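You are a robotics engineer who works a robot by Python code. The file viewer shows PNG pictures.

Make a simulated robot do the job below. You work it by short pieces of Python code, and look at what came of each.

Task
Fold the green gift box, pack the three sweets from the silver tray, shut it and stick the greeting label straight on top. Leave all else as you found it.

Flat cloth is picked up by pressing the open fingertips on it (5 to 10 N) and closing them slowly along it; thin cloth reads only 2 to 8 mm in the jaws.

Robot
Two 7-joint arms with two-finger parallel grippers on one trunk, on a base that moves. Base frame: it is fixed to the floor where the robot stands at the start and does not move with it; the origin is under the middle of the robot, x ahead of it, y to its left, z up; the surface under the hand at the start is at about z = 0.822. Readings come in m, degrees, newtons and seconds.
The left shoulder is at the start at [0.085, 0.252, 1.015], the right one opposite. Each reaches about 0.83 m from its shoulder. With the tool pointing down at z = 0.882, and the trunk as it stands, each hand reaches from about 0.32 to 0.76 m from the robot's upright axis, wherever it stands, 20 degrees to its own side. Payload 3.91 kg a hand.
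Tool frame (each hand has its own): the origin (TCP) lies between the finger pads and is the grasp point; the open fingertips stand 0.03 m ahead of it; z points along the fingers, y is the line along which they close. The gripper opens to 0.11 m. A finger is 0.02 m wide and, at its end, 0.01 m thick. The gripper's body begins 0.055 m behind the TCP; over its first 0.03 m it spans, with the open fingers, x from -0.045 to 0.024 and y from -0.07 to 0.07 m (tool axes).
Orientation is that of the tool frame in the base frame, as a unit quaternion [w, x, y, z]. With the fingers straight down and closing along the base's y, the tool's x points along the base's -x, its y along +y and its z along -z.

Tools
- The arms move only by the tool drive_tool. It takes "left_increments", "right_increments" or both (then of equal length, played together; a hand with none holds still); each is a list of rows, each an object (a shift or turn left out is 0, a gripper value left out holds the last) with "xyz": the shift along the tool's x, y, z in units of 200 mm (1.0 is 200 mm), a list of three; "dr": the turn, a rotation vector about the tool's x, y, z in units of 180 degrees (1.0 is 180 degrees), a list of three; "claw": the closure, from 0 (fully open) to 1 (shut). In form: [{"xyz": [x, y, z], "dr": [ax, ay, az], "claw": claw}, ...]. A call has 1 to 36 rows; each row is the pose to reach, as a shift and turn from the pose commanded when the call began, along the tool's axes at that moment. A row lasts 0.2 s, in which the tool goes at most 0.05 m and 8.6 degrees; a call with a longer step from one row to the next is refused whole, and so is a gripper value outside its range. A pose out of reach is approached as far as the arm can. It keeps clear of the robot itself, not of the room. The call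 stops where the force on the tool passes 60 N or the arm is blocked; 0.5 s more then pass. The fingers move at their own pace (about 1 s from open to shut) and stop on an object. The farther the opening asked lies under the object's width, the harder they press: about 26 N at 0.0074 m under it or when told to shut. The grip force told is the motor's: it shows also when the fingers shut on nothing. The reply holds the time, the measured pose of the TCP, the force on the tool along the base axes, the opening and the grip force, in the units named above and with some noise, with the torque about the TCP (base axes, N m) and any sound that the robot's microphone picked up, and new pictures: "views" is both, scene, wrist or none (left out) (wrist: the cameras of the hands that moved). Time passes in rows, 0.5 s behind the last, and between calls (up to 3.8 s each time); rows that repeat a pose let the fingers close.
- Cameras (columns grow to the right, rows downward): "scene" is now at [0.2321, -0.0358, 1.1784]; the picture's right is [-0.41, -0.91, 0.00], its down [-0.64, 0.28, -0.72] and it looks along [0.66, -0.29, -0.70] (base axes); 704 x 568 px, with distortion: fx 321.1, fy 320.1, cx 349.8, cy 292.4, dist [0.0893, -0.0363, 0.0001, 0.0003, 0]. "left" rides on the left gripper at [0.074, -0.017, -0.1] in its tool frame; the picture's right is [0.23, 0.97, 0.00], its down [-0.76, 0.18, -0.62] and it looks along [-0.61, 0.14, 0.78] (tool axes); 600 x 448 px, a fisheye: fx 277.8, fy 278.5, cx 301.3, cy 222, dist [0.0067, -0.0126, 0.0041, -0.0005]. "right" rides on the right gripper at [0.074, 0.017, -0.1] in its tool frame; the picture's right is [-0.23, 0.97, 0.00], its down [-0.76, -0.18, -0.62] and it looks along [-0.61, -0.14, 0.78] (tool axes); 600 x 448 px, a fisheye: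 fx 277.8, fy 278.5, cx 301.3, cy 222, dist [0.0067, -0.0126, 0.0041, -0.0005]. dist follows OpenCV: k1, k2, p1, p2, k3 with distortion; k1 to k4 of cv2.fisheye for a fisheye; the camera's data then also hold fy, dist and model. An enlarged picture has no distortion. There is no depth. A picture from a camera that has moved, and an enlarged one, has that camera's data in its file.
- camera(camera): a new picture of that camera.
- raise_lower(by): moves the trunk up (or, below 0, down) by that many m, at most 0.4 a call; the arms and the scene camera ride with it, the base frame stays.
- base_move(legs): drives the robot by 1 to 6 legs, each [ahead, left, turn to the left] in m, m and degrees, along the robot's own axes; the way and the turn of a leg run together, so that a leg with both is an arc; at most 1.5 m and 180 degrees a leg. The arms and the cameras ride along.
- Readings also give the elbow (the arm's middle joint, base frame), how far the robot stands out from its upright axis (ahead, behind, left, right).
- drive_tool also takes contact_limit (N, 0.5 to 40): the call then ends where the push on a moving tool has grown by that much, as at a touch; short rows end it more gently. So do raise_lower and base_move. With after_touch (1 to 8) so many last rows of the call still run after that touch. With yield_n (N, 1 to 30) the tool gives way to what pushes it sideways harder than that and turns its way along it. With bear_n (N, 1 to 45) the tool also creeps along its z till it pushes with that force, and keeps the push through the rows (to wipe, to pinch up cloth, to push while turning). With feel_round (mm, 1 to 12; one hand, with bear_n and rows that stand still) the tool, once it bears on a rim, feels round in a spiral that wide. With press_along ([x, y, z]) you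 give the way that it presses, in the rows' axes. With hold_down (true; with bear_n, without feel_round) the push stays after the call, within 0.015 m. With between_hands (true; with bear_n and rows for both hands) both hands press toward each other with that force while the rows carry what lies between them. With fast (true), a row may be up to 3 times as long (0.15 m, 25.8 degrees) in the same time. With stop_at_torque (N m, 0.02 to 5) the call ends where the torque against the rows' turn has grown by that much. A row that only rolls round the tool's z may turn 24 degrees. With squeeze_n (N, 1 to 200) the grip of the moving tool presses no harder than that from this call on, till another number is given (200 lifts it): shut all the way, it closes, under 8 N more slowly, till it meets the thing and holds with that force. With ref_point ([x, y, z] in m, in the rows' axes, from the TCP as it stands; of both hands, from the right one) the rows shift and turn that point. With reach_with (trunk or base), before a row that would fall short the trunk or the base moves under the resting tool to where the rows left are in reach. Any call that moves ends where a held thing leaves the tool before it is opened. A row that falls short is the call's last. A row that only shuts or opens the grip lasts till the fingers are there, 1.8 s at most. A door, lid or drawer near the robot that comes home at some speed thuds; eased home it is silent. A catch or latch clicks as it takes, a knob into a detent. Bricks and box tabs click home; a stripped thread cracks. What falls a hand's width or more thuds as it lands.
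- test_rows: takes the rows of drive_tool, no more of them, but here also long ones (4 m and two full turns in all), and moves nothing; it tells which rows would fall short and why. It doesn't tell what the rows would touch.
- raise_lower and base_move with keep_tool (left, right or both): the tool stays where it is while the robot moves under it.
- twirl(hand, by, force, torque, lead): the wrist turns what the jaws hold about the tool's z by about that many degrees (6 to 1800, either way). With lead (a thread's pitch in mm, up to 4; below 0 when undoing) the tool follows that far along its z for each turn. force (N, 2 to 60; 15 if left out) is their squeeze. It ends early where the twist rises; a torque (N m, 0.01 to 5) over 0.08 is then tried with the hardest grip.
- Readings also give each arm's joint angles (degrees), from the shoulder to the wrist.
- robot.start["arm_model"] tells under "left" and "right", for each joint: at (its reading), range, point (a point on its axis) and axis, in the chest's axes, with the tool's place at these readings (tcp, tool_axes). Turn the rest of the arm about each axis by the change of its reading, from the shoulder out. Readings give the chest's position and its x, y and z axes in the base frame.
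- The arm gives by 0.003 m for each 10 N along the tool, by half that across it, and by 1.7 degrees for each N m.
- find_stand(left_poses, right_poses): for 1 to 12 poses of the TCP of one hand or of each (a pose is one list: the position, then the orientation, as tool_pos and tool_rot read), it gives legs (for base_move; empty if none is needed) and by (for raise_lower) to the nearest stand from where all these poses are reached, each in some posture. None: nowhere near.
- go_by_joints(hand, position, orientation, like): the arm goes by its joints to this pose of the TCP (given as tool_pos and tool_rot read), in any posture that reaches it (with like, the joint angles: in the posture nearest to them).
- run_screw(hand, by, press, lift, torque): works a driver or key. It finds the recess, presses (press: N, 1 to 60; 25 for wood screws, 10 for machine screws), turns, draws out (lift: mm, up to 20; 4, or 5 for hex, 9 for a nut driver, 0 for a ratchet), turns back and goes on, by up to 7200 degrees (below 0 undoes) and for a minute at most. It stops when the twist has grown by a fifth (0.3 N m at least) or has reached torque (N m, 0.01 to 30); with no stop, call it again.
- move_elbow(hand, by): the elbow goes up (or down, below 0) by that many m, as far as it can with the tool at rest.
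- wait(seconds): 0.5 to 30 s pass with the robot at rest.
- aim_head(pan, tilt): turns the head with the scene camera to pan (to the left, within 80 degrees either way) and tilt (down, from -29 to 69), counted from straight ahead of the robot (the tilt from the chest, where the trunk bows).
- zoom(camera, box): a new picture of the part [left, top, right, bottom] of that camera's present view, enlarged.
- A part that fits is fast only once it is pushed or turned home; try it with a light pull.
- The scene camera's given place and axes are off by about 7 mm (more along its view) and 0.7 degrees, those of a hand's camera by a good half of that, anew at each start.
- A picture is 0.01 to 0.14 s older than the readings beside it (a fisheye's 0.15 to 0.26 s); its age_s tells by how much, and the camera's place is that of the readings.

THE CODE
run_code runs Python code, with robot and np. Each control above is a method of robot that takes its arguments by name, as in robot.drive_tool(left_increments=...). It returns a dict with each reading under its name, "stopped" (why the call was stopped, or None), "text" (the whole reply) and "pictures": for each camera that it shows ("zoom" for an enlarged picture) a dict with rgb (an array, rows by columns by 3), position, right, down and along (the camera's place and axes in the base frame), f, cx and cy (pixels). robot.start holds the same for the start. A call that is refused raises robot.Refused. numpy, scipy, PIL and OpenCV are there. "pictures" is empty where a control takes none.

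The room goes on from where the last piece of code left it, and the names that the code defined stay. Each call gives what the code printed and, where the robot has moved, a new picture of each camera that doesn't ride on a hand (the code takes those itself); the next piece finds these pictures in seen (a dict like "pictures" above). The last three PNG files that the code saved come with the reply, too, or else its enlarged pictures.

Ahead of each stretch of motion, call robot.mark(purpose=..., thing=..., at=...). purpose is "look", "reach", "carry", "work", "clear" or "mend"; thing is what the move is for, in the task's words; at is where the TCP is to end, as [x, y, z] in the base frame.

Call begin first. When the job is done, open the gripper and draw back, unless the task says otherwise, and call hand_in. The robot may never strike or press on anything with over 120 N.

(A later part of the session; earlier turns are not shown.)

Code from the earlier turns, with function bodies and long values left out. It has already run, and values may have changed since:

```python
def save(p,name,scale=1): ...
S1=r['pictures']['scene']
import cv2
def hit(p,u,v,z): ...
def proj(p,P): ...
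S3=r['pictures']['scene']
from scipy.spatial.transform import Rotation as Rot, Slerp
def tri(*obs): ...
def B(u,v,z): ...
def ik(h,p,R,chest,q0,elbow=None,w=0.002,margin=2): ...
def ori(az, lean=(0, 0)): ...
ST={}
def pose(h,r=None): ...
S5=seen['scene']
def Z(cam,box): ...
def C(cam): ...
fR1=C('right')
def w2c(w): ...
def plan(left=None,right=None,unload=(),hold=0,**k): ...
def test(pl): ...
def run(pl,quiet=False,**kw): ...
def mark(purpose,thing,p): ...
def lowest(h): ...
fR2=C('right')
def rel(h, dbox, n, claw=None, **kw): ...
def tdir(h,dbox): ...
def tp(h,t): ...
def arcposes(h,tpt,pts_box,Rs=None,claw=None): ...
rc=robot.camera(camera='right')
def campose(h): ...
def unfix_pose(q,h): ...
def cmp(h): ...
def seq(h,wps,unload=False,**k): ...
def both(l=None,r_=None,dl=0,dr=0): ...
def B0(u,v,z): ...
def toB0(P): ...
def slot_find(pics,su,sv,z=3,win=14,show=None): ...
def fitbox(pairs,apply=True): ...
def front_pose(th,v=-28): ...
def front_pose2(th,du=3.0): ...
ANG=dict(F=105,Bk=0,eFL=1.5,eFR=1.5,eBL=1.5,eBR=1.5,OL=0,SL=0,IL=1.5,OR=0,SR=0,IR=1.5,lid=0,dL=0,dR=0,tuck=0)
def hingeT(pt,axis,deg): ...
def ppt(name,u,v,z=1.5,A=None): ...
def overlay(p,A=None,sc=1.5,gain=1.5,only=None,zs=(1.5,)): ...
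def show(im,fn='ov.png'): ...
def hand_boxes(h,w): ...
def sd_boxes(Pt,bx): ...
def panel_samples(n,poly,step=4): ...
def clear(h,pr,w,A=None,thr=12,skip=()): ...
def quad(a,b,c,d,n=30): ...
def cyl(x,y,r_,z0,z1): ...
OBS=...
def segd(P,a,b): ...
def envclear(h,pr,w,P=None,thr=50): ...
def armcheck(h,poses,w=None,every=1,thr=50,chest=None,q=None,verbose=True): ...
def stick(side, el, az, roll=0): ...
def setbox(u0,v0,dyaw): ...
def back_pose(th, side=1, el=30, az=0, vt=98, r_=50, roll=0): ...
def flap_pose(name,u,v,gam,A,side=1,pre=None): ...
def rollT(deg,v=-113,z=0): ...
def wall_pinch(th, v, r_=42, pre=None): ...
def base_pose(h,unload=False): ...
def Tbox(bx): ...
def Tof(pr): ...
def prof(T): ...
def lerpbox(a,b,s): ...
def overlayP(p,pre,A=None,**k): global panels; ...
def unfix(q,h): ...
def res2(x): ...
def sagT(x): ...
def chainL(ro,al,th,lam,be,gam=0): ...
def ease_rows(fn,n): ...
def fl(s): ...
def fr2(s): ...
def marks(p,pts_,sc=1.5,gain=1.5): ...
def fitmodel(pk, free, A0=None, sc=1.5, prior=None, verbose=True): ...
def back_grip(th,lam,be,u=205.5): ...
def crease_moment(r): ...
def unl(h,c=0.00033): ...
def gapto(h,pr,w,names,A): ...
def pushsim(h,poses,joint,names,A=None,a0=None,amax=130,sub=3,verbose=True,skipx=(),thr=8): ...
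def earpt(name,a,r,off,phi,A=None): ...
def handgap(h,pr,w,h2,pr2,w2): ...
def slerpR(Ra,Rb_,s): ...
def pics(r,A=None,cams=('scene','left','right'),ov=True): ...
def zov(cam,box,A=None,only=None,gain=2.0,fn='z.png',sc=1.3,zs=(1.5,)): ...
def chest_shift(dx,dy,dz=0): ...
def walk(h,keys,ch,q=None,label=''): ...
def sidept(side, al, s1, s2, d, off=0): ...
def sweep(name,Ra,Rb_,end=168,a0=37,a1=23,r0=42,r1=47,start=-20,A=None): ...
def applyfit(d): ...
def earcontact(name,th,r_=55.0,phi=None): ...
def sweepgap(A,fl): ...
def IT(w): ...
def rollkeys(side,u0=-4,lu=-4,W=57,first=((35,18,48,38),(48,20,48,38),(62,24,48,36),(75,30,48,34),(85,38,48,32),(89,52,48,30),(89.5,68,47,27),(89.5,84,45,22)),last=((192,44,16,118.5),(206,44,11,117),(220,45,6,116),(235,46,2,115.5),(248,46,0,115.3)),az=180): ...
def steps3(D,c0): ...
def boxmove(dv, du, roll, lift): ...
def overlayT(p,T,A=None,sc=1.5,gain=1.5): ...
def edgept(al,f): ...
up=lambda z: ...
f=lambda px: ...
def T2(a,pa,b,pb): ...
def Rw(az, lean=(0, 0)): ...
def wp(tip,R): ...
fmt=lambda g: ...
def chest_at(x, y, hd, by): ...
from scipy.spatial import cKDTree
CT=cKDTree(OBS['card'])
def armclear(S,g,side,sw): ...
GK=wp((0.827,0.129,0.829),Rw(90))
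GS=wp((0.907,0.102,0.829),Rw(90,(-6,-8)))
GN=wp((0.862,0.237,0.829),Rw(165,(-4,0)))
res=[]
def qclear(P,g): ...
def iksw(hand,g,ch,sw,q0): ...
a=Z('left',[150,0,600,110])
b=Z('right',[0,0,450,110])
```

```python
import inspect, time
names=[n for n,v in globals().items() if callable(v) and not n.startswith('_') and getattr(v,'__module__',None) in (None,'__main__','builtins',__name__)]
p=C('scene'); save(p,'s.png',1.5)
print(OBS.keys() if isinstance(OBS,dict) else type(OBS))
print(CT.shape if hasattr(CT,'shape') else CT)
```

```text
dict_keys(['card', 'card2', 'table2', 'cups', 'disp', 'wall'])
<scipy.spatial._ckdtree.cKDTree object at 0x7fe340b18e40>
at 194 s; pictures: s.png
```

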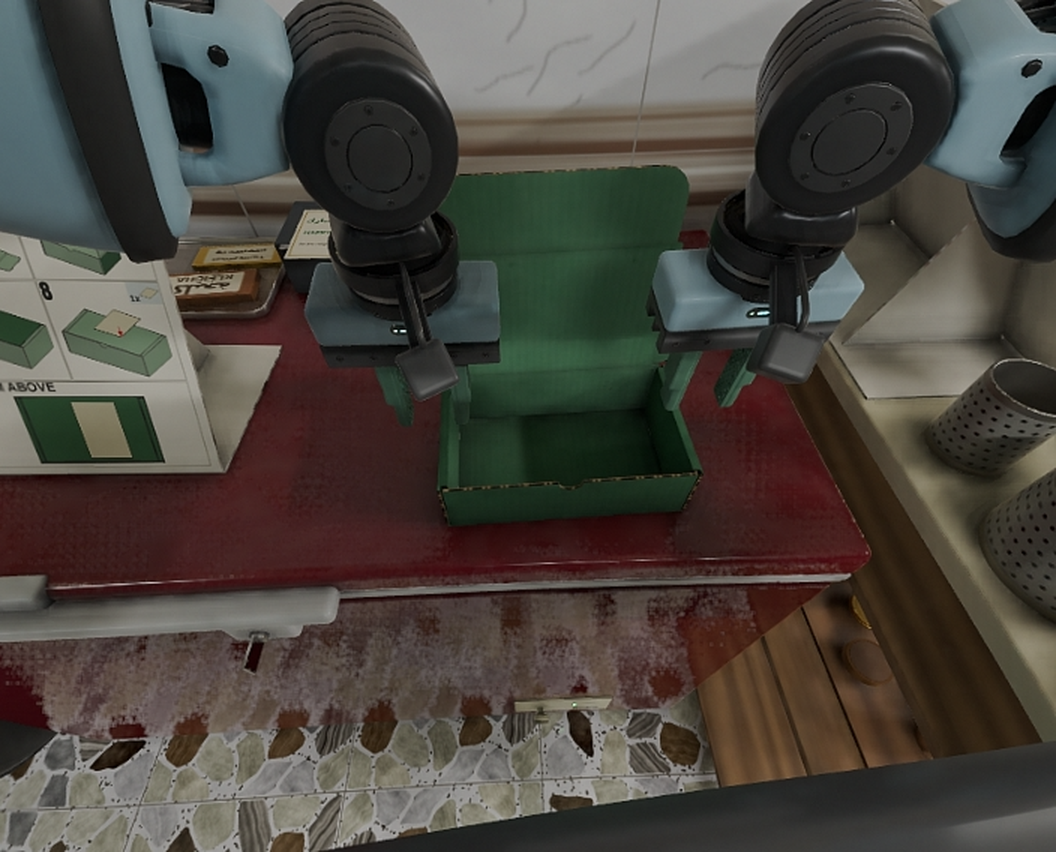

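```python
def carry_frame(ch0,ch1,pr):
    R=ch1[1]@ch0[1].T; return (ch1[0]+R@(pr[0]-ch0[0]),R@pr[1])
def walkq(h,keys,ch,q,start,n=5):
    prev=start; out=[]
    for pr in keys:
        for s in np.linspace(0,1,n+1)[1:]:
            q,e,er,P=ik(h,prev[0]+(pr[0]-prev[0])*s,slerpR(prev[1],pr[1],s),ch,q)
        prev=pr; out.append((q,e,er,P))
    return out
def standpose(x,y,hd,by,h='right'):
    # the hand's pose after the drive, if it rides along level
    r=ST['r']; b=np.array(r['robot x, y, heading']); p,R=pose(h); Rz=Rot.from_euler('z',hd-b[2],degrees=True).as_matrix()
    return (np.array([x,y,0])+Rz@(p-np.array([b[0],b[1],0]))+[0,0,by],Rz@R)
Ktip=np.array([0.827,0.129,0.829]); Stip=np.array([0.907,0.102,0.828]); Ntip=np.array([0.862,0.237,0.829])
q00=np.array(ST['r']['right_joint angles'])
import itertools
t0=time.time()
for (x,y,hd) in [(0.10,0.0,85),(0.10,-0.05,85),(0.10,-0.05,70),(0.075,0.0,80),(0.10,0.05,90)]:
  for by in (0.15,0.05):
    ch=chest_at(x,y,hd,by); sp=standpose(x,y,hd,by)
    print('stand',x,y,hd,by,'shoulder',(ch[0]+ch[1]@[0.02,-0.252,0]).round(3),'hand',sp[0].round(2))
    gK=wp(Ktip,Rw(-90,(0,-20)))
    keys=[(np.array([0.55,-0.08,1.12]),Rw(-110)),(np.array([0.80,-0.06,1.02]),Rw(-90,(0,-15))),gK]
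    o=walkq('right',keys,ch,q00,sp)
    print('  K',o[-1][0].round(0),'%.3f'%o[-1][1],o[-1][3][3].round(2),envclear('right',gK,75,o[-1][3],50))
    pK=(B(-8,25,36),ori(-90,(0,-20)))
    keys2=[keys[1],(np.array([0.50,-0.10,1.08]),Rw(-90,(0,-15))),(pK[0]+[0,0,0.1],pK[1]),pK]
    o2=walkq('right',keys2,ch,o[-1][0],gK)
    print('  place',o2[-1][0].round(0),'%.3f'%o2[-1][1],o2[-1][3][3].round(2),envclear('right',pK,75,o2[-1][3],50))
print(time.time()-t0)
```

```text
stand 0.1 0.0 85 0.15 shoulder [0.356 0.03  1.224] hand [0.33 0.45 1.11]
  K [ 160.  138. -122.   86.   72.  -78.  -49.] 0.000 [ 0.58 -0.14  1.04] {'card:fore': 23, 'disp:cam': 19}
  place [  68.  145. -145.  122.  137.  -18.  -94.] 0.098 [ 0.54 -0.19  1.39] {}
stand 0.1 0.0 85 0.05 shoulder [0.357 0.044 1.133] hand [0.33 0.45 1.01]
  K [ 154.  135. -109.   94.   79.  -85.  -43.] 0.000 [ 0.6  -0.15  1.  ] {'card:fore': 38, 'disp:cam': 19}
  place [  56.  145. -145.  125.    4.   23.   38.] 0.081 [ 0.55 -0.12  1.35] {}
stand 0.1 -0.05 85 0.15 shoulder [ 0.356 -0.02   1.224] hand [0.33 0.4  1.11]
  K [ 168.  135. -127.   85.   68.  -79.  -45.] 0.000 [ 0.6  -0.15  1.03] {'card:fore': 33, 'disp:cam': 19}
  place [  69.  145. -145.  127.  136.  -13.  -91.] 0.078 [ 0.54 -0.24  1.39] {}
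stand 0.1 -0.05 85 0.05 shoulder [ 0.357 -0.006  1.133] hand [0.33 0.4  1.01]
  K [ 153.  129. -114.   93.   81.  -80.  -37.] 0.000 [ 0.62 -0.17  1.01] {'card:fore': 48, 'disp:cam': 19}
  place [  55.  145. -145.  131.   22.   21.   21.] 0.061 [ 0.55 -0.16  1.36] {}
stand 0.1 -0.05 70 0.15 shoulder [ 0.355 -0.087  1.224] hand [0.44 0.32 1.11]
  K [ 121.   86. -134.   80.  113.  -38.  -39.] 0.000 [ 0.68 -0.16  1.21] {'card:fore': 48, 'disp:cam': 19}
  place [  79.  145. -145.  130.  127.   -8.  -95.] 0.019 [ 0.47 -0.38  1.35] {}
stand 0.1 -0.05 70 0.05 shoulder [ 0.359 -0.074  1.133] hand [0.44 0.32 1.01]
  K [ 116.   96. -105.   90.  101.  -55.  -31.] 0.000 [ 0.67 -0.2   1.13] {'card:f+': 49, 'disp:cam': 19}
  place [  65.  145. -136.  137.  162.   -9. -126.] 0.025 [ 0.5  -0.31  1.33] {}
stand 0.075 0.0 80 0.15 shoulder [0.332 0.007 1.224] hand [0.35 0.43 1.11]
  K [ 167.  129. -132.   79.   73.  -76.  -50.] 0.000 [ 0.58 -0.13  1.05] {'card:fore': 21, 'disp:cam': 19}
  place [  73.  145. -145.  118.  -31.   19.   70.] 0.063 [ 0.5  -0.24  1.37] {}
stand 0.075 0.0 80 0.05 shoulder [0.335 0.021 1.133] hand [0.35 0.43 1.01]
  K [ 147.  123. -115.   88.   88.  -75.  -43.] 0.000 [ 0.6  -0.16  1.04] {'card:fore': 35, 'disp:cam': 19}
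  place [  59.  145. -145.  121.   14.   27.   25.] 0.047 [ 0.51 -0.17  1.34] {}
stand 0.1 0.05 90 0.15 shoulder [0.352 0.102 1.224] hand [0.29 0.52 1.11]
  K [ 122.  135. -122.   85.  103.  -52.  -57.] 0.000 [ 0.6  -0.11  1.17] {'card:fore': 9, 'disp:cam': 19}
  place [  66.  145. -145.  118.  128.  -25.  -81.] 0.148 [ 0.56 -0.1   1.4 ] {}
stand 0.1 0.05 90 0.05 shoulder [0.352 0.116 1.133] hand [0.29 0.52 1.01]
  K [ 144.  145. -100.   92.   85.  -83.  -52.] 0.000 [ 0.57 -0.11  1.02] {'card:fore': 15, 'disp:cam': 19}
  place [  57.  145. -145.  120.  160.  -25. -114.] 0.131 [ 0.56 -0.03  1.35] {}
16.57619595527649
at 194 s; pictures: none, as the robot has not moved
```

```python
def findpics(o,name,depth=0,out=None):
    out=[] if out is None else out
    if isinstance(o,dict):
        if 'rgb' in o and 'along' in o: out.append((name,o))
        elif depth<3:
            for k,v in o.items(): findpics(v,name+'[%r]'%k,depth+1,out)
    elif isinstance(o,(list,tuple)) and depth<3 and len(o)<60:
        for i,v in enumerate(o): findpics(v,name+'[%d]'%i,depth+1,out)
    return out
allp=[]
for n,v in list(globals().items()):
    if n in('allp',) or n.startswith('__'): continue
    findpics(v,n,0,allp)
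findpics(robot.start,'start',0,allp)
seenid=set(); k=0
for n,p in allp:
    if id(p['rgb']) in seenid: continue
    seenid.add(id(p['rgb']))
    if p['f']<330 and p['rgb'].shape[0]>500: print(n,np.round(p['position'],2),np.round(p['along'],2))
import os; print(sorted(os.listdir('.'))[:80])
```

```text
seen['scene'] [ 0.21 -0.22  1.25] [ 0.61 -0.09 -0.79]
p [ 0.21 -0.22  1.24] [ 0.61 -0.08 -0.79]
S1 [0.24 0.03 1.19] [ 0.75  0.24 -0.62]
S2 [ 0.23 -0.04  1.18] [ 0.64 -0.37 -0.67]
ZT [ 0.35 -0.33  1.18] [ 0.61 -0.14 -0.78]
TL[0] [0.37 0.09 1.19] [ 0.61  0.14 -0.78]
TL[2] [0.37 0.09 1.19] [ 0.61  0.14 -0.78]
S3 [ 0.19 -0.08  1.18] [ 0.3  -0.64 -0.71]
PP['scene'] [ 0.21 -0.22  1.24] [ 0.61 -0.08 -0.79]
S0 [ 0.23 -0.04  1.18] [ 0.66 -0.29 -0.7 ]
a [ 0.39 -0.2   1.06] [ 0.66  0.12 -0.74]
b [ 0.38 -0.38  1.06] [ 0.65 -0.18 -0.74]
S4 [ 0.17 -0.08  1.26] [ 0.3  -0.64 -0.71]
S5 [ 0.28 -0.26  1.25] [ 0.61 -0.09 -0.79]
zl [ 0.39 -0.2   1.06] [ 0.66  0.12 -0.74]
fS6 [ 0.28 -0.26  1.24] [ 0.61 -0.08 -0.79]
fS [ 0.28 -0.26  1.23] [ 0.61 -0.08 -0.79]
ps [ 0.28 -0.26  1.23] [ 0.61 -0.08 -0.79]
z1 [ 0.46 -0.07  0.91] [ 0.16 -0.97  0.18]
z3 [ 0.35 -0.29  0.9 ] [ 0.91 -0.22 -0.35]
pS [ 0.21 -0.22  1.23] [ 0.61 -0.08 -0.79]
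['.link', '.mark', '.new', '.shown', 'a.png', 'b.png', 'c.png', 'd.png', 'g.png', 'l.png', 'l0.png', 'left.png', 'm1.png', 'm2.png', 'm3.png', 'now.json', 'o.png', 'o2.png', 'o3.png', 'ov.png', 'pics', 'printed.txt', 'r.png', 'r0.png', 'right.png', 's.png', 's1.png', 's3.png', 'scene.png', 'w.png', 'z0.png', 'z1.png', 'z2.png', 'z3.png']
at 194 s; pictures: none, as the robot has not moved
```

```python
save(S3,'a.png',1.5); save(S1,'b.png',1.5); save(S5,'c.png',1.5)
```

```text
at 194 s; pictures: a.png, b.png, c.png
```

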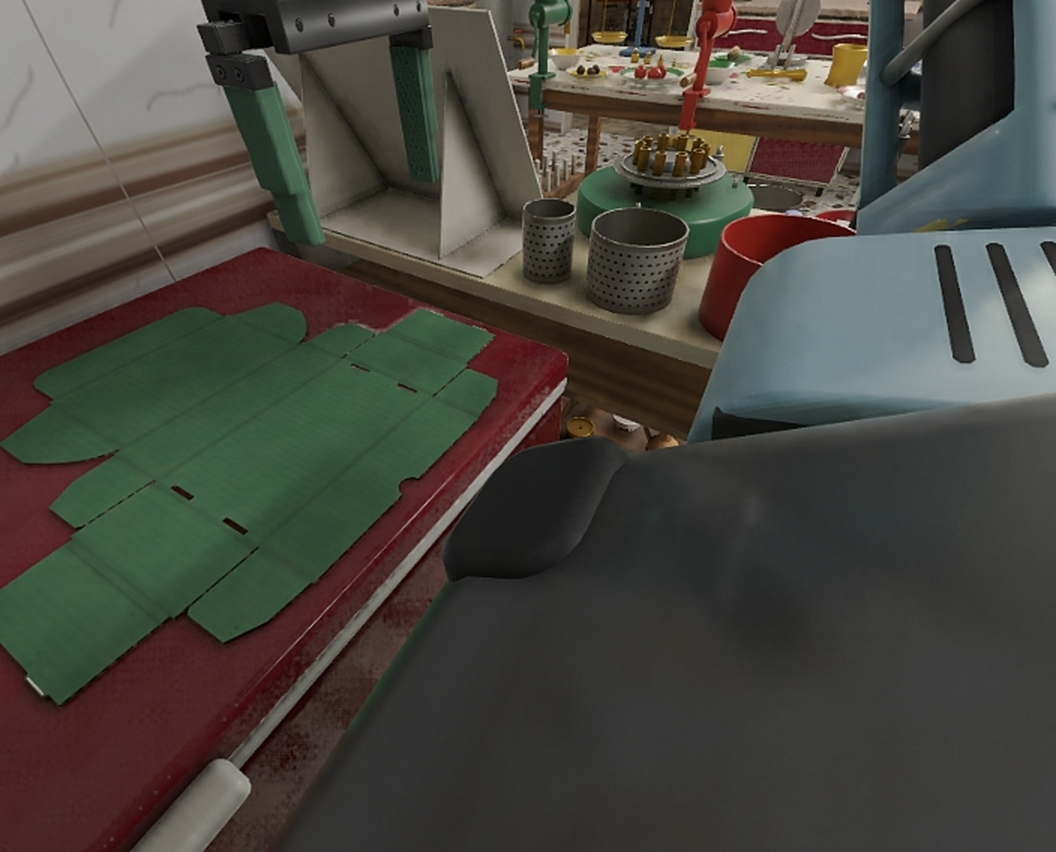

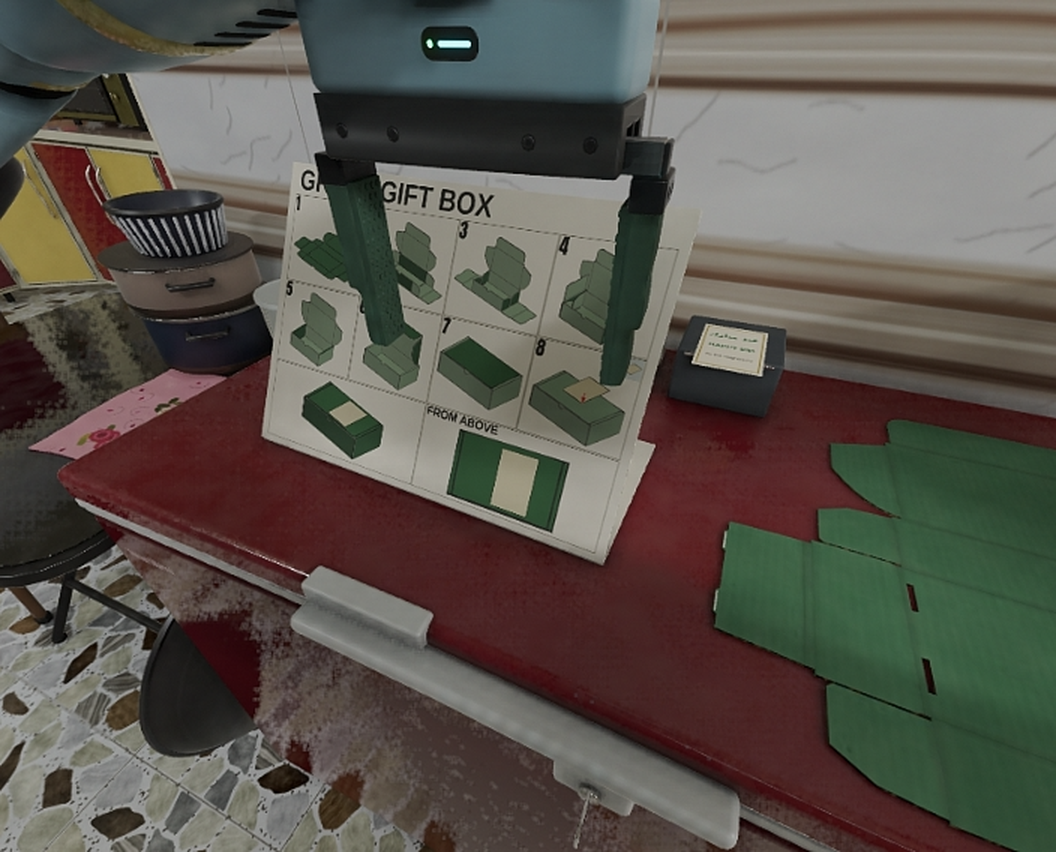

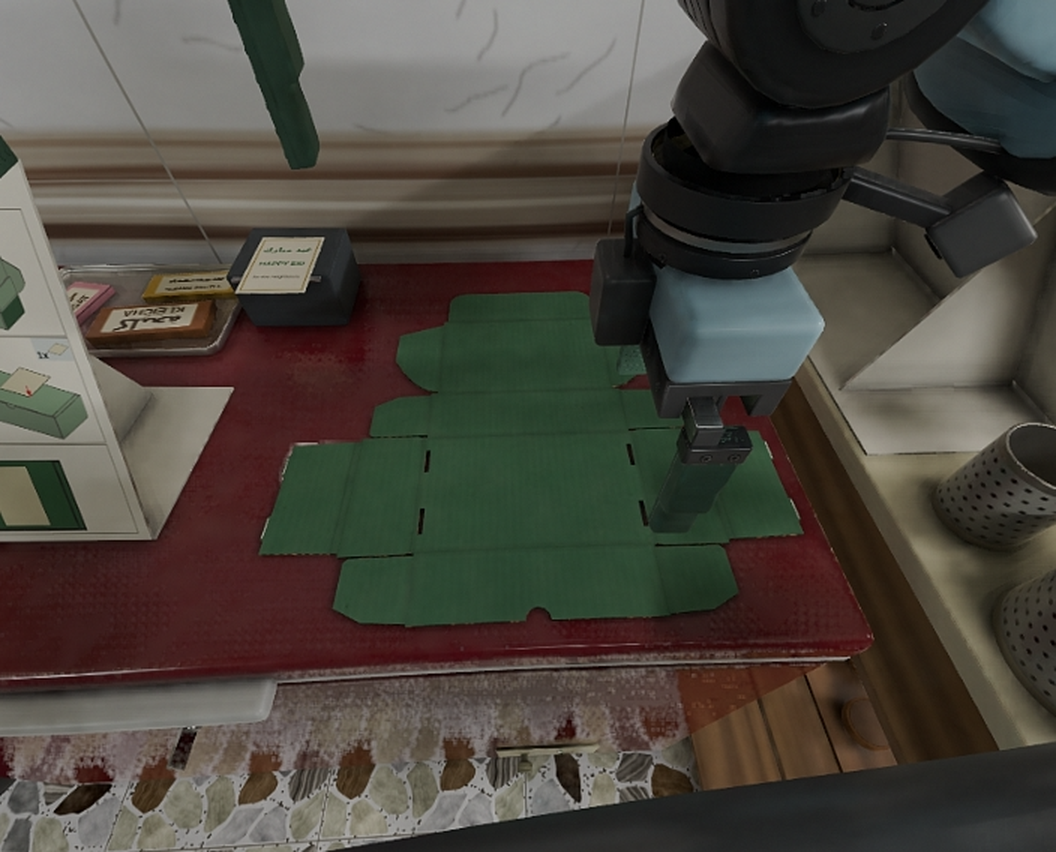

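```python
pl_=C('left'); pr_=C('right')
for p,n in ((pl_,'a.png'),(pr_,'b.png')):
    im=np.clip(cv2.resize(p['rgb'],None,fx=1.8,fy=1.8,interpolation=cv2.INTER_CUBIC)*1.6,0,255).astype(np.uint8)
    for x in (0.2,0.25,0.3,0.35):
        P=np.array([[x,y,0.05] for y in np.arange(-0.6,0.21,0.1)])
        for Q in P:
            uv=np.array(proj(p,Q)).ravel()*1.8
            cv2.circle(im,(int(uv[0]),int(uv[1])),2,(255,255,0),-1)
    show(im,n)
```

```text
at 194 s; pictures: a.png, b.png
```

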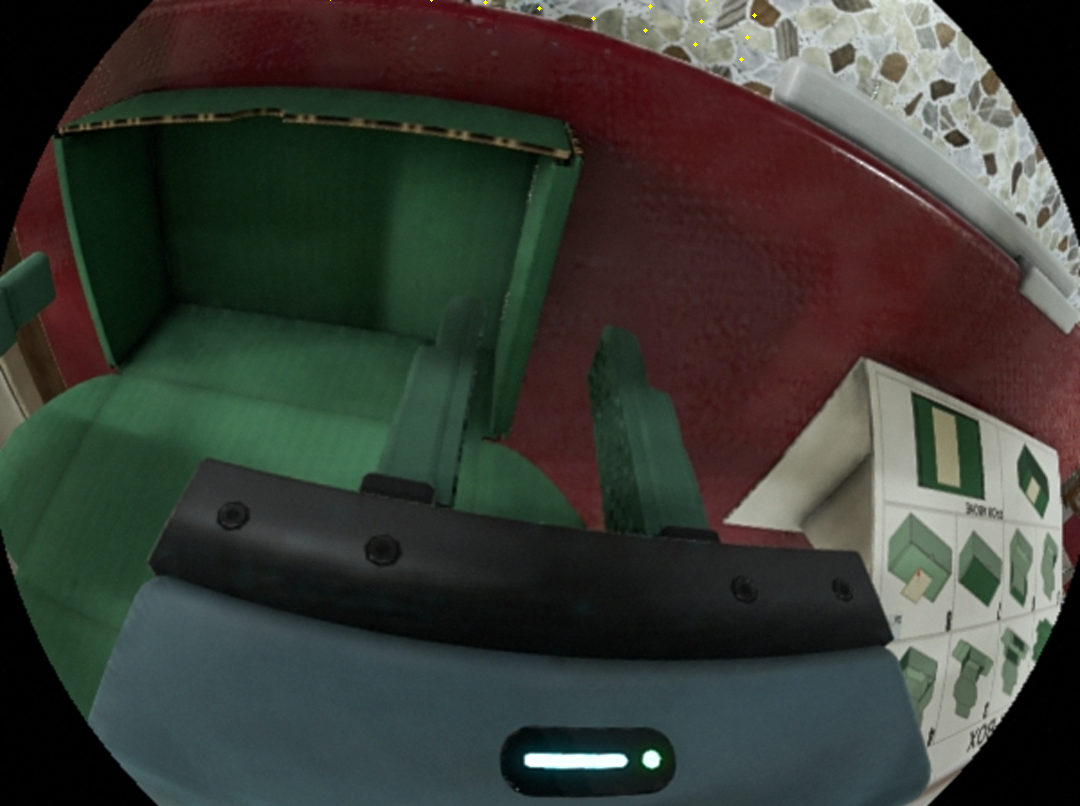

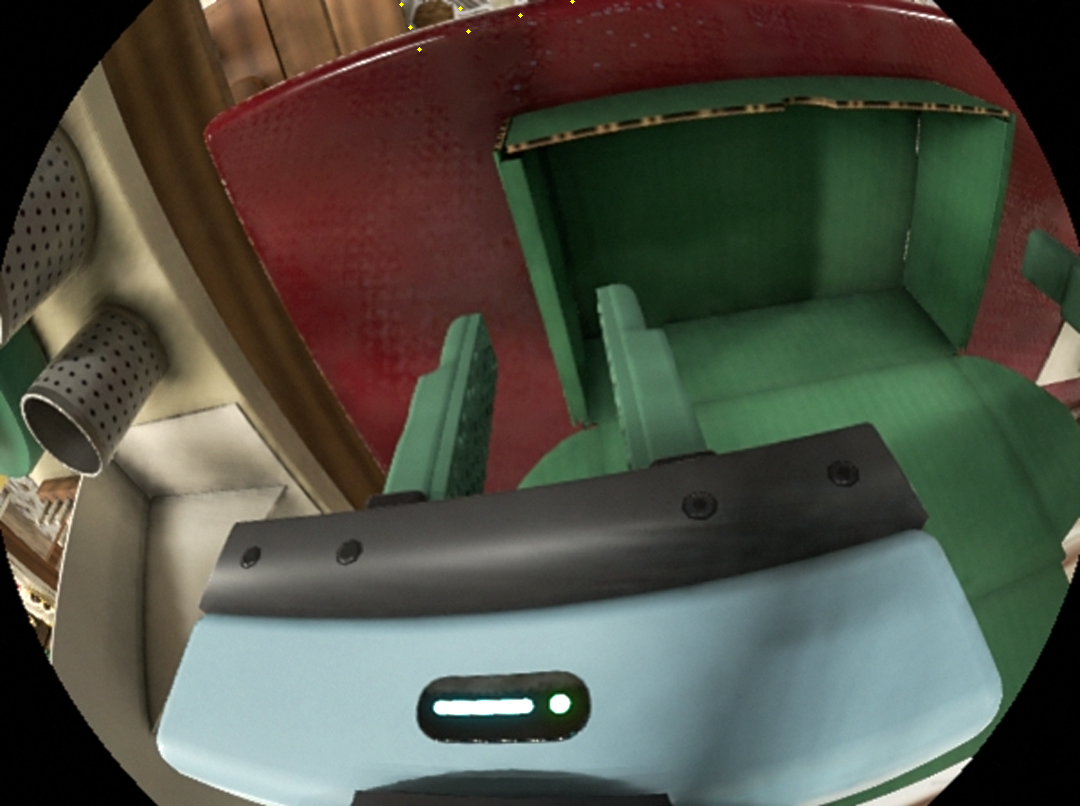

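```python
seenid=set(); cand=[]
for n,p in allp:
    if id(p['rgb']) in seenid: continue
    seenid.add(id(p['rgb']))
    if p['rgb'].shape[:2]==(448,600) and p['f']<300:
        d=np.array([0.1,-0.2,0.2])-np.array(p['position']); d/=np.linalg.norm(d)
        an=np.degrees(np.arccos(d@np.array(p['along'])))
        cand.append((an,n,p))
cand.sort(key=lambda t:t[0])
for an,n,p in cand[:10]: print(round(an),n,np.round(p['position'],2),np.round(p['along'],2))
for (an,n,p),fn in zip(cand[:3],('a.png','b.png','c.png')):
    show(np.clip(cv2.resize(p['rgb'],None,fx=1.8,fy=1.8,interpolation=cv2.INTER_CUBIC)*1.6,0,255).astype(np.uint8),fn)
```

```text
38 fR1 [ 0.43 -0.43  1.13] [ 0.2   0.59 -0.78]
42 fR2 [ 0.42 -0.4   0.96] [ 0.24  0.58 -0.78]
42 rc['pictures']['right'] [ 0.43 -0.4   0.96] [ 0.23  0.59 -0.78]
54 cams['R'] [ 0.35 -0.33  1.18] [ 0.61 -0.14 -0.78]
54 pc [ 0.35 -0.33  1.18] [ 0.61 -0.14 -0.78]
56 fL1 [ 0.44 -0.15  1.27] [ 0.61  0.14 -0.78]
58 L0 [0.37 0.09 1.19] [ 0.61  0.14 -0.78]
58 start['pictures']['left'] [0.37 0.09 1.19] [ 0.61  0.14 -0.78]
61 PP['left'] [ 0.39 -0.2   1.06] [ 0.66  0.12 -0.74]
62 pRr [ 0.39 -0.53  0.98] [ 0.68  0.25 -0.68]
at 194 s; pictures: a.png, b.png, c.png
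```

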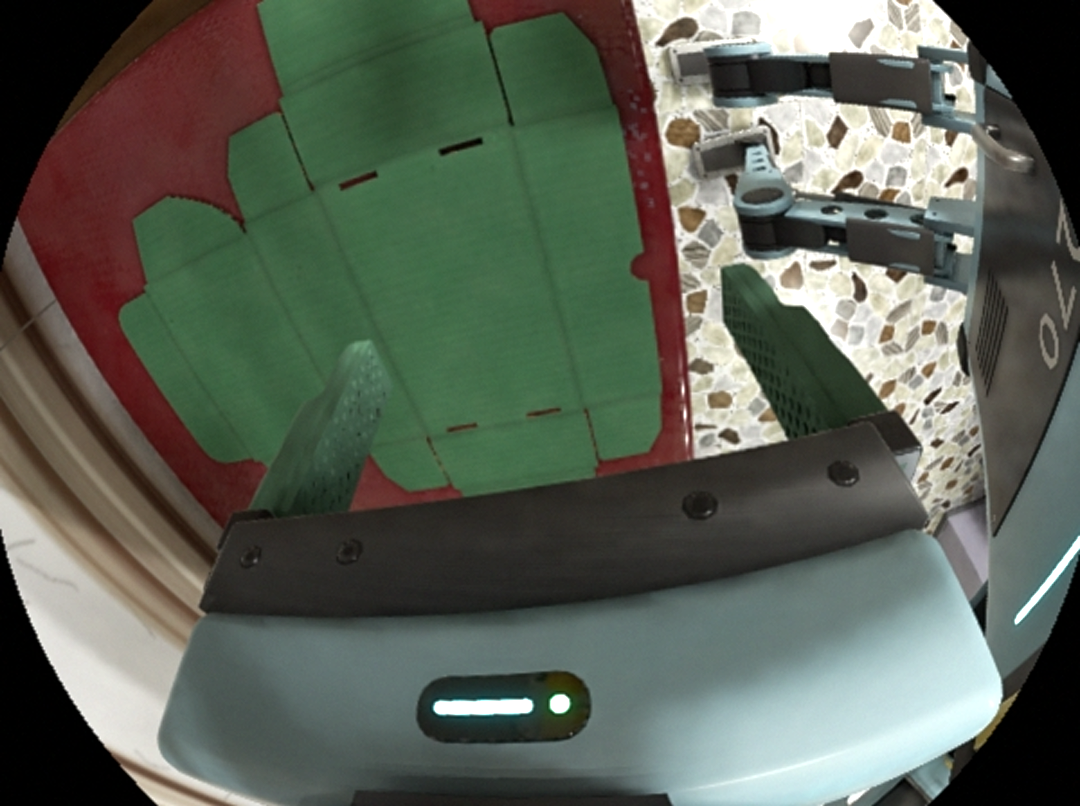

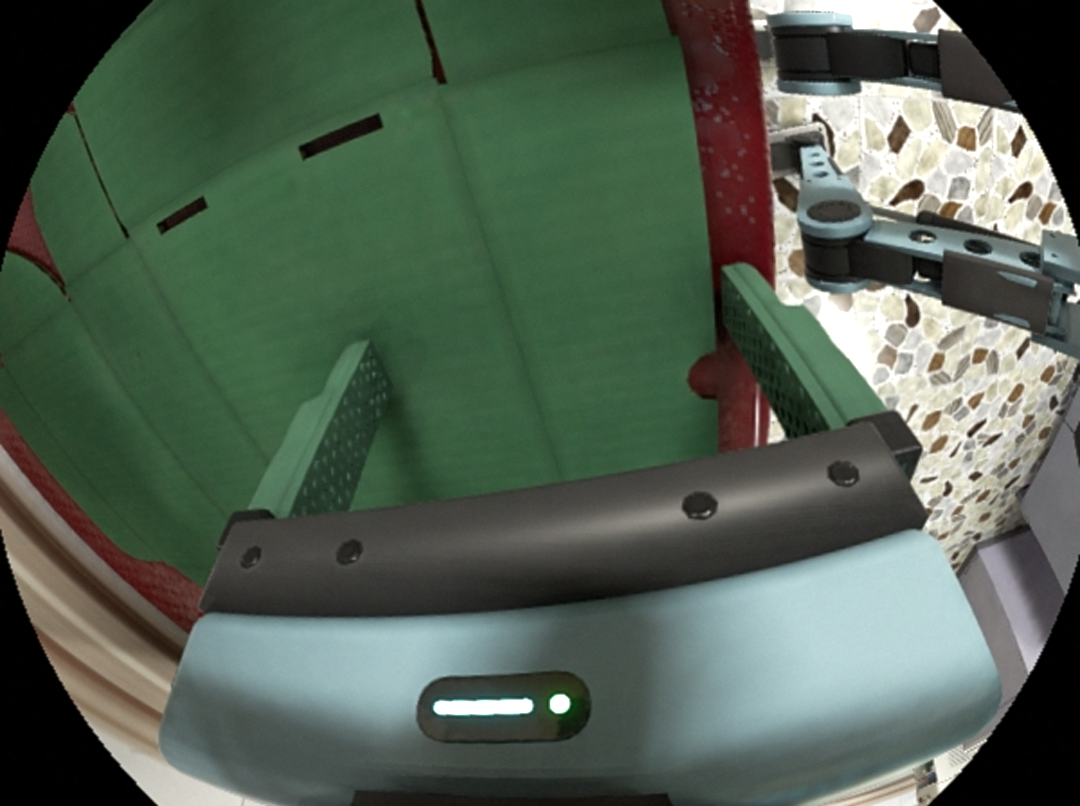

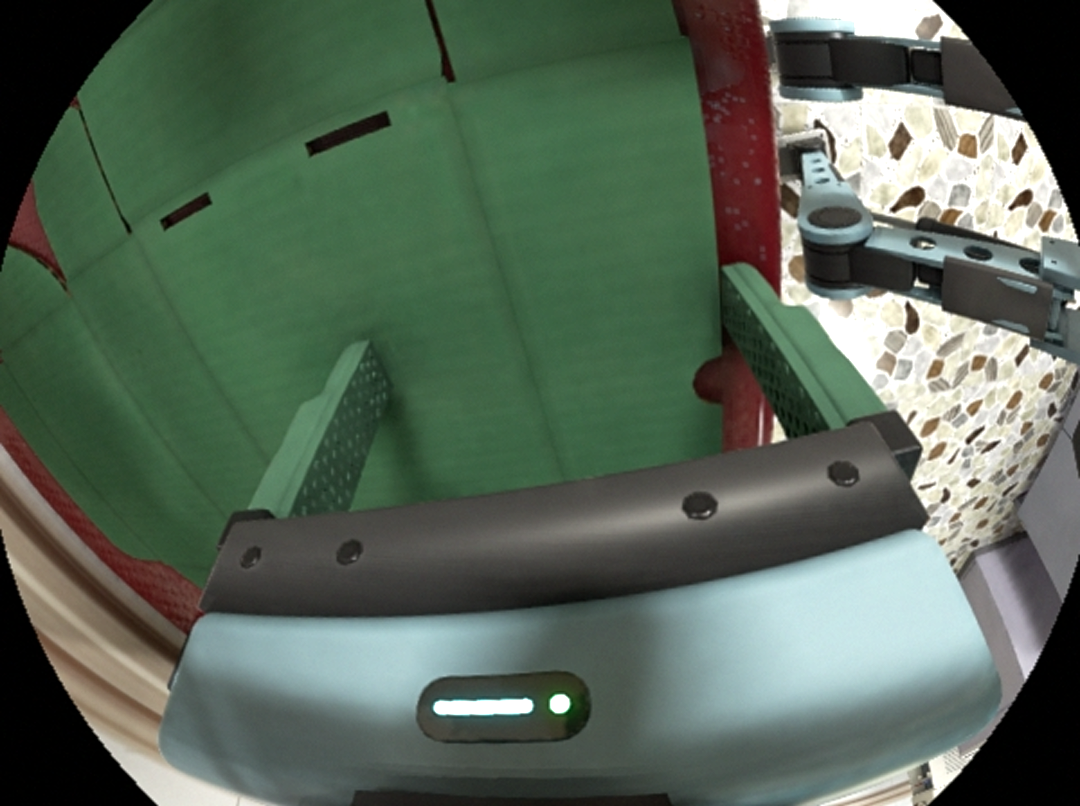

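```python
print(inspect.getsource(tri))
s=1.8
def g(px): return (px[0]/s-0.5+0.5/s,px[1]/s-0.5+0.5/s)
for nm,a,b in [('L knee cap',(765,197),(835,211)),('L knee outer front',(742,250),(808,280)),('R knee outer',(740,48),(812,17)),('R knee inner',(742,103),(815,88)),('L thigh plate corner',(848,222),(944,262)),('R thigh plate corner',(833,54),(942,31))]:
    try: print(nm,tri((fR1,)+g(a),(fR2,)+g(b)))
    except Exception as e: print(nm,e)
for nm,a in [('L toe outer',(700,178)),('L toe inner',(694,148)),('R toe inner',(674,84)),('R toe outer',(668,45)),('L heel',(775,125)),('R heel',(755,36))]:
    print(nm,np.round(hit(fR1,*g(a),0.02),3))
print(rc['robot x, y, heading'],rc['chest position'],rc['trunk travel left (down, up)'],rc['stands out'])
```

```text
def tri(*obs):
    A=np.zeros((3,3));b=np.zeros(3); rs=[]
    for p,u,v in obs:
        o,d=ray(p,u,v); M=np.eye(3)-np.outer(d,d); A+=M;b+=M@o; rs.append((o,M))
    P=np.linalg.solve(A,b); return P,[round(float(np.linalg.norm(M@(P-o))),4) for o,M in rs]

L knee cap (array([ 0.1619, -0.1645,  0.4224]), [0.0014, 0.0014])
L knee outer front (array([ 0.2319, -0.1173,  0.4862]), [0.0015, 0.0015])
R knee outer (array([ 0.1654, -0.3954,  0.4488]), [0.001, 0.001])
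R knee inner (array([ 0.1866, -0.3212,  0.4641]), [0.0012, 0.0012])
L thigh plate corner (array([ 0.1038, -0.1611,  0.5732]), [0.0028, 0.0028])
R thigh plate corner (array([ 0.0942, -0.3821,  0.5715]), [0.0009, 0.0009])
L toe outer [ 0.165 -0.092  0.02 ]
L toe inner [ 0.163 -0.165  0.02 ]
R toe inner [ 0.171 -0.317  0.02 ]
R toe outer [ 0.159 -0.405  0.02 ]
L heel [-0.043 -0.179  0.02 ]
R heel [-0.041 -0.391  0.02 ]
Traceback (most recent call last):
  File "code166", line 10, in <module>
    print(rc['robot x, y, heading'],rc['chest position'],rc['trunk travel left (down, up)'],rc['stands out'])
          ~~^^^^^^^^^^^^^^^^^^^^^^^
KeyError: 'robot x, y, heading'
at 194 s; pictures: none, as the robot has not moved
```

```python
def swscan(h,g,ch,seeds,sws=range(-40,101,20)):
    out=[]
    for sw in sws:
        best=None
        for q0 in seeds:
            o=iksw(h,g,ch,sw,q0)
            if o is None: return []
            q,e,er,P=o
            S=ch[0]+ch[1]@np.array([0.018,0.252*(1 if h=='left' else -1),0.003]); E=armclear(S,g,1 if h=='left' else -1,np.radians(sw))[2]
            if e<0.002 and er<1 and np.linalg.norm(P[3]-E)<0.05: best=(sw,q,P); break
        if best: out.append(best)
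    return out
seeds=[[130,80,-120,100,100,-60,-40],[-20,60,70,100,100,-60,-40]]
t0=time.time()
gK=wp(Ktip,Rw(-90,(0,-15))); gS=wp(Stip,Rw(-90,(-3,-15))); pK=(B(-8,25,36),ori(-90,(0,-15)))
for (x,y,hd,by) in [(0.09,-0.05,55,0.0),(0.09,0.0,50,0.0),(0.09,0.05,40,0.0),(0.09,0.0,50,0.1)]:
    ch=chest_at(x,y,hd,by); print('stand',x,y,hd,by,'sh',(ch[0]+ch[1]@[0.02,-0.252,0]).round(3))
    for nm,g_ in (('K',gK),('S',gS),('pK',pK)):
        for sw,q,P in swscan('right',g_,ch,seeds):
            print('   ',nm,sw,q.round(0),P[3].round(2),int(qclear(P,g_)*1000))
print(time.time()-t0)
```

```text
stand 0.09 -0.05 55 0.0 sh [ 0.338 -0.135  1.087]
    K 0 [117.  70. -93.  79.  97. -70. -27.] [ 0.67 -0.19  1.08] 48
    K 20 [ 140.   66. -126.   79.  109.  -60.  -30.] [ 0.67 -0.18  1.12] 42
    K 40 [ 148.   63. -139.   79.  116.  -56.  -32.] [ 0.67 -0.17  1.14] 39
    S -20 [108.  65. -78.  59.  93. -74. -43.] [ 0.67 -0.16  1.06] 80
    S 0 [117.  65. -94.  59. 100. -70. -43.] [ 0.67 -0.16  1.07] 78
    S 20 [ 132.   63. -119.   59.  113.  -63.  -46.] [ 0.67 -0.16  1.11] 73
    S 40 [ 136.   62. -127.   59.  118.  -61.  -47.] [ 0.67 -0.15  1.12] 71
    S 60 [-31. 128.  19.  59. 146. -52. -57.] [ 0.66 -0.12  1.16] 55
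    S 80 [-29. 134.   6.  59. 162. -49. -65.] [ 0.66 -0.09  1.18] 46
stand 0.09 0.0 50 0.0 sh [ 0.33  -0.106  1.087]
    K -20 [104.  68. -74.  80.  91. -76. -30.] [ 0.65 -0.18  1.05] 46
    K 0 [117.  68. -93.  80.  97. -71. -30.] [ 0.66 -0.18  1.08] 43
    K 20 [ 140.   65. -126.   80.  110.  -61.  -33.] [ 0.66 -0.17  1.12] 36
    K 40 [ 150.   61. -143.   80.  119.  -54.  -36.] [ 0.65 -0.16  1.15] 32
    S -20 [111.  63. -84.  59.  96. -74. -46.] [ 0.66 -0.15  1.06] 71
    S 0 [117.  63. -94.  59. 101. -71. -46.] [ 0.66 -0.15  1.07] 69
    S 20 [ 131.   61. -119.   59.  114.  -64.  -49.] [ 0.66 -0.14  1.11] 64
    S 40 [ 136.   60. -128.   59.  120.  -61.  -50.] [ 0.66 -0.14  1.12] 61
    S 60 [-32. 130.  21.  59. 147. -52. -60.] [ 0.66 -0.11  1.16] 47
    S 80 [-30. 135.   8.  59. 162. -49. -68.] [ 0.65 -0.08  1.18] 38
    pK -40 [ -25.    8.   89.  142.   86. -113.  -65.] [ 0.21 -0.36  0.9 ] 272
    pK -20 [-38.   9.  85. 142.  90. -99. -64.] [ 0.2  -0.39  0.97] 272
    pK 0 [-56.  11.  80. 142.  95. -80. -65.] [ 0.19 -0.41  1.06] 272
stand 0.09 0.05 40 0.0 sh [ 0.308 -0.096  1.087]
    K 0 [117.  57. -93.  74.  98. -72. -35.] [ 0.63 -0.17  1.07] 33
    K 20 [ 133.   55. -119.   74.  112.  -62.  -38.] [ 0.64 -0.16  1.12] 26
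    K 40 [ 140.   52. -131.   74.  120.  -57.  -41.] [ 0.63 -0.15  1.14] 22
    K 60 [-30. 137.  26.  74. 141. -48. -50.] [ 0.63 -0.11  1.19] 13
    S -20 [116.  50. -89.  50. 100. -74. -52.] [ 0.64 -0.13  1.07] 51
    S 0 [118.  50. -96.  50. 104. -72. -53.] [ 0.64 -0.13  1.07] 50
    S 20 [ 126.   49. -114.   50.  117.  -66.  -55.] [ 0.64 -0.12  1.1 ] 45
    S 40 [ 131.   47. -125.   50.  126.  -63.  -57.] [ 0.64 -0.11  1.11] 40
    S 60 [-42. 139.  32.  50. 146. -57. -64.] [ 0.64 -0.09  1.14] 29
    S 80 [-39. 144.  18.  50. 162. -55. -70.] [ 0.63 -0.07  1.16] 21
    pK -40 [ -23.   20.   82.  138.   85. -113.  -65.] [ 0.21 -0.36  0.9 ] 285
    pK -20 [-36.  22.  81. 138.  89. -99. -64.] [ 0.2  -0.39  0.97] 285
    pK 0 [-55.  25.  80. 138.  95. -81. -65.] [ 0.19 -0.41  1.06] 285
stand 0.09 0.0 50 0.1 sh [ 0.321 -0.117  1.178]
    K 0 [100.  62. -91.  71.  97. -61. -35.] [ 0.65 -0.16  1.13] 32
    K 20 [ 114.   61. -114.   71.  108.  -54.  -37.] [ 0.65 -0.15  1.16] 30
    K 40 [ 124.   57. -132.   71.  119.  -47.  -40.] [ 0.65 -0.14  1.19] 28
    S -20 [ 92.  55. -74.  46.  93. -67. -53.] [ 0.65 -0.13  1.1 ] 49
    S 0 [100.  55. -90.  46. 103. -63. -54.] [ 0.65 -0.12  1.12] 49
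    S 20 [ 108.   54. -109.   46.  116.  -58.  -56.] [ 0.65 -0.12  1.14] 48
    S 40 [ 112.   54. -117.   46.  123.  -56.  -57.] [ 0.65 -0.11  1.15] 47
    S 60 [ 116.   52. -128.   46.  131.  -53.  -59.] [ 0.65 -0.1   1.16] 46
    S 80 [-56. 135.  24.  46. 159. -48. -70.] [ 0.65 -0.07  1.19] 38
    pK -40 [ -20.    0.   75.  137.   64. -110.  -77.] [ 0.19 -0.31  0.94] 323
    pK -20 [-37.   6.  67. 137.  72. -93. -70.] [ 0.18 -0.37  1.01] 323
    pK 0 [-53.  13.  61. 137.  77. -75. -64.] [ 0.2  -0.42  1.1 ] 323
    pK 20 [-64.  19.  59. 137.  80. -62. -62.] [ 0.23 -0.44  1.16] 323
    pK 40 [  89.  145. -123.  137.   85.  -32.  -56.] [ 0.33 -0.44  1.28] 323
    pK 60 [  76.  139. -121.  137.   87.  -19.  -54.] [ 0.38 -0.42  1.31] 323
    pK 80 [  55.  131. -114.  137.   90.   -1.  -51.] [ 0.46 -0.37  1.34] 323
    pK 100 [  29.  125. -102.  137.   93.   17.  -49.] [ 0.53 -0.32  1.35] 322
18.858012676239014
at 194 s; pictures: none, as the robot has not moved
```

```python
seedsL=[[130,80,-120,100,100,-60,40],[-20,100,40,100,100,-60,40],[147,14,-111,100,110,-73,75]]
t0=time.time()
for (x,y,hd,by) in [(0.11,0.05,-65,0.155),(0.11,0.0,-80,0.155)]:
    ch=chest_at(x,y,hd,by); print('stand',x,y,hd,by,'sh',(ch[0]+ch[1]@[0.02,0.252,0]).round(3))
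    for nm,g_ in (('K',wp(Ktip,Rw(90,(6,-10)))),('S',wp(Stip,Rw(90,(-2,-10)))),('N',wp(Ntip,Rw(165,(6,-4)))),('pK',(B(-8,25,36),ori(90,(0,-10)))),('pN',(B(-2,-65,36),ori(180,(0,0))))):
        for sw,q,P in swscan('left',g_,ch,seedsL,sws=range(20,141,20)):
            print('   ',nm,sw,q.round(0),P[3].round(2),int(qclear(P,g_)*1000))
print(time.time()-t0)
```

```text
stand 0.11 0.05 -65 0.155 sh [0.36  0.11  1.229]
    K 20 [ 131.   99. -138.   82.   89.  -71.  -40.] [0.65 0.27 1.2 ] -1
    K 40 [  94.   96. -109.   82.   96.  -66.  -41.] [0.66 0.26 1.22] 11
    S 20 [ 102.   86. -116.   65.   97.  -62.  -45.] [0.68 0.21 1.21] 26
    S 40 [ 122.   85. -140.   65.  100.  -59.  -46.] [0.68 0.2  1.21] 32
    S 60 [-37. 105.   3.  65. 118. -50. -50.] [0.69 0.17 1.25] 52
    S 80 [-39. 113.  -9.  65. 137. -42. -58.] [0.69 0.13 1.26] 63
    S 100 [-41. 118. -15.  65. 150. -39. -64.] [0.69 0.1  1.27] 66
    N 20 [ 129.  107. -134.   67.   95.  -70.   10.] [0.62 0.31 1.19] -12
    N 40 [ 103.  102. -122.   67.  109.  -61.    8.] [0.64 0.29 1.22] 9
    N 60 [  75.  100. -104.   67.  120.  -55.    5.] [0.65 0.28 1.24] 22
    pK 20 [ 110.   35. -119.   98.   89.  -68.   35.] [ 0.64 -0.08  1.2 ] 89
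    pK 40 [ 122.   27. -138.   98.  101.  -54.   33.] [ 0.61 -0.11  1.26] 157
    pN 20 [ 109.   28. -117.   84.   90.  -61.  119.] [ 0.61 -0.11  1.2 ] 118
    pN 40 [ 119.   21. -136.   84.  104.  -48.  117.] [ 0.58 -0.14  1.25] 177
stand 0.11 0.0 -80 0.155 sh [ 0.367 -0.007  1.229]
    K 20 [ 118.  127. -124.   81.   86.  -71.  -53.] [0.61 0.22 1.19] -13
    K 40 [ 101.  121. -124.   81.  100.  -59.  -54.] [0.63 0.19 1.24] 13
    K 60 [  82.  115. -120.   81.  115.  -48.  -58.] [0.66 0.16 1.28] 33
    K 80 [  68.  112. -115.   81.  126.  -43.  -63.] [0.67 0.13 1.29] 42
    S 20 [ 124.  118. -128.   67.   86.  -66.  -56.] [0.65 0.17 1.18] 3
    S 40 [ 106.  112. -127.   67.  100.  -56.  -57.] [0.66 0.15 1.22] 30
    S 60 [  86.  107. -121.   67.  115.  -48.  -60.] [0.67 0.12 1.25] 49
    S 80 [  71.  105. -114.   67.  125.  -43.  -64.] [0.68 0.1  1.26] 58
    N 20 [ 123.  129. -125.   55.   97.  -71.   -7.] [0.6  0.22 1.18] -19
    N 40 [ 113.  124. -133.   55.  113.  -63.  -10.] [0.62 0.21 1.21] 0
    N 60 [ 103.  119. -139.   55.  130.  -56.  -15.] [0.64 0.19 1.23] 16
    N 80 [  95.  114. -144.   55.  145.  -51.  -21.] [0.65 0.17 1.24] 28
    pK 20 [ 110.   64. -124.  122.   77.  -67.   47.] [ 0.68 -0.12  1.21] 117
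    pK 40 [ 126.   57. -145.  122.   81.  -56.   49.] [ 0.67 -0.15  1.25] 170
    pK 60 [-42. 143.  12. 122.  90. -33.  52.] [ 0.6  -0.22  1.32] 243
    pN 20 [ 110.   58. -121.  111.   76.  -60.  135.] [ 0.66 -0.16  1.21] 147
    pN 40 [ 127.   48. -145.  111.   83.  -46.  138.] [ 0.64 -0.2   1.27] 202
    pN 60 [-44. 145.  18. 111.  91. -30. 140.] [ 0.59 -0.24  1.31] 247
17.192087173461914
at 194 s; pictures: none, as the robot has not moved
```

```python
pS_=C('scene')
z1=Z('scene',(110,370,250,480)); save(z1,'a.png',1.2)
im=cv2.resize(S1['rgb'][480:568,330:530],None,fx=5,fy=5,interpolation=cv2.INTER_CUBIC); show(im,'b.png')
print('handle right end front',tri((pS_,)+f((336,612)),(S1,)+f((738,835))))
print('lock',tri((pS_,)+f((257,636)),(S1,)+f((590,797))))
print('tag',tri((pS_,)+f((250,670)),(S1,)+f((574,848))))
for px in [(850,575),(600,588),(345,600)]: print('edge',hit(pS_,*f(px),0.80).round(3))
```

```text
Traceback (most recent call last):
  File "code169", line 5, in <module>
    print('handle right end front',tri((pS_,)+f((336,612)),(S1,)+f((738,835))))
                                       ~~~~~~^~~~~~~~~~~~~
TypeError: unsupported operand type(s) for +: 'dict' and 'float'
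at 194 s; pictures: a.png, b.png
```

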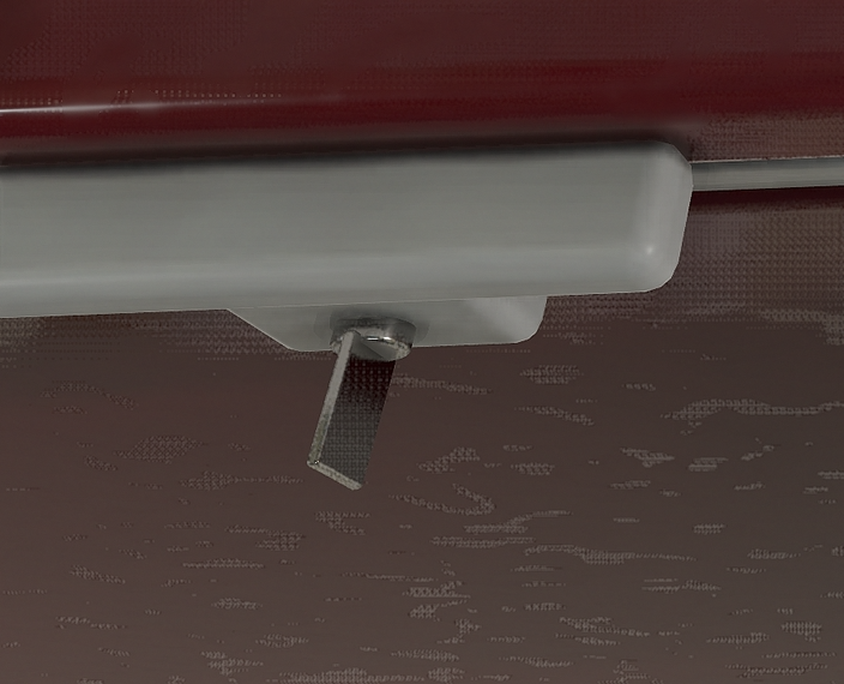

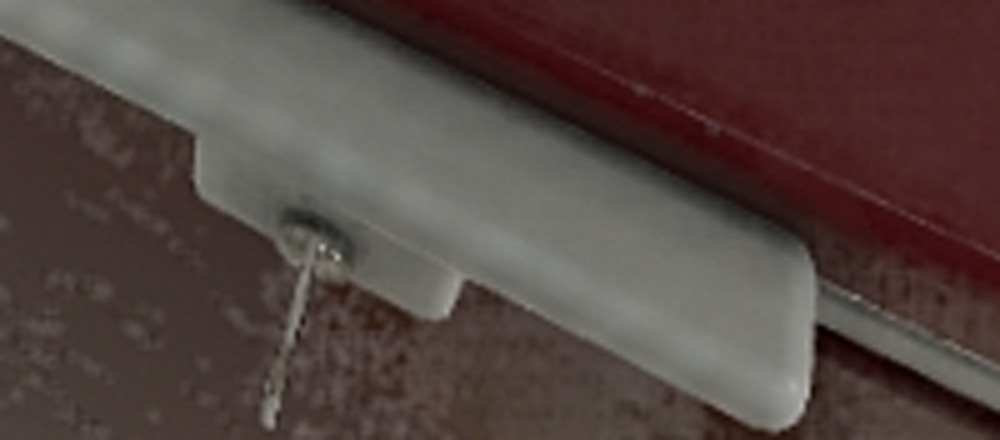

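```python
F=lambda px:tuple(f(px))
print('handle right end front',tri((pS_,)+F((332,614)),(S1,)+F((732,838))))
print('lock',tri((pS_,)+F((257,637)),(S1,)+F((590,796))))
print('key tip',tri((pS_,)+F((247,668)),(S1,)+F((576,838))))
for px in [(850,575),(600,588),(345,600)]: print('edge',hit(pS_,*F(px),0.80).round(3))
print(ANG)
```

```text
handle right end front (array([ 0.3735, -0.0667,  0.7921]), [0.0017, 0.0017])
lock (array([0.3834, 0.022 , 0.7353]), [0.0012, 0.0012])
key tip (array([0.3568, 0.0267, 0.7319]), [0.0012, 0.0012])
edge [ 0.349 -0.542  0.8  ]
edge [ 0.363 -0.311  0.8  ]
edge [ 0.383 -0.079  0.8  ]
{'F': 87, 'Bk': 87, 'eFL': 90, 'eFR': 90, 'eBL': 90, 'eBR': 90, 'OL': 90, 'SL': 90, 'IL': 90, 'OR': 90, 'SR': 90, 'IR': 90, 'lid': 0, 'dL': 2, 'dR': 0.0, 'tuck': 0.0}
at 194 s; pictures: none, as the robot has not moved
```

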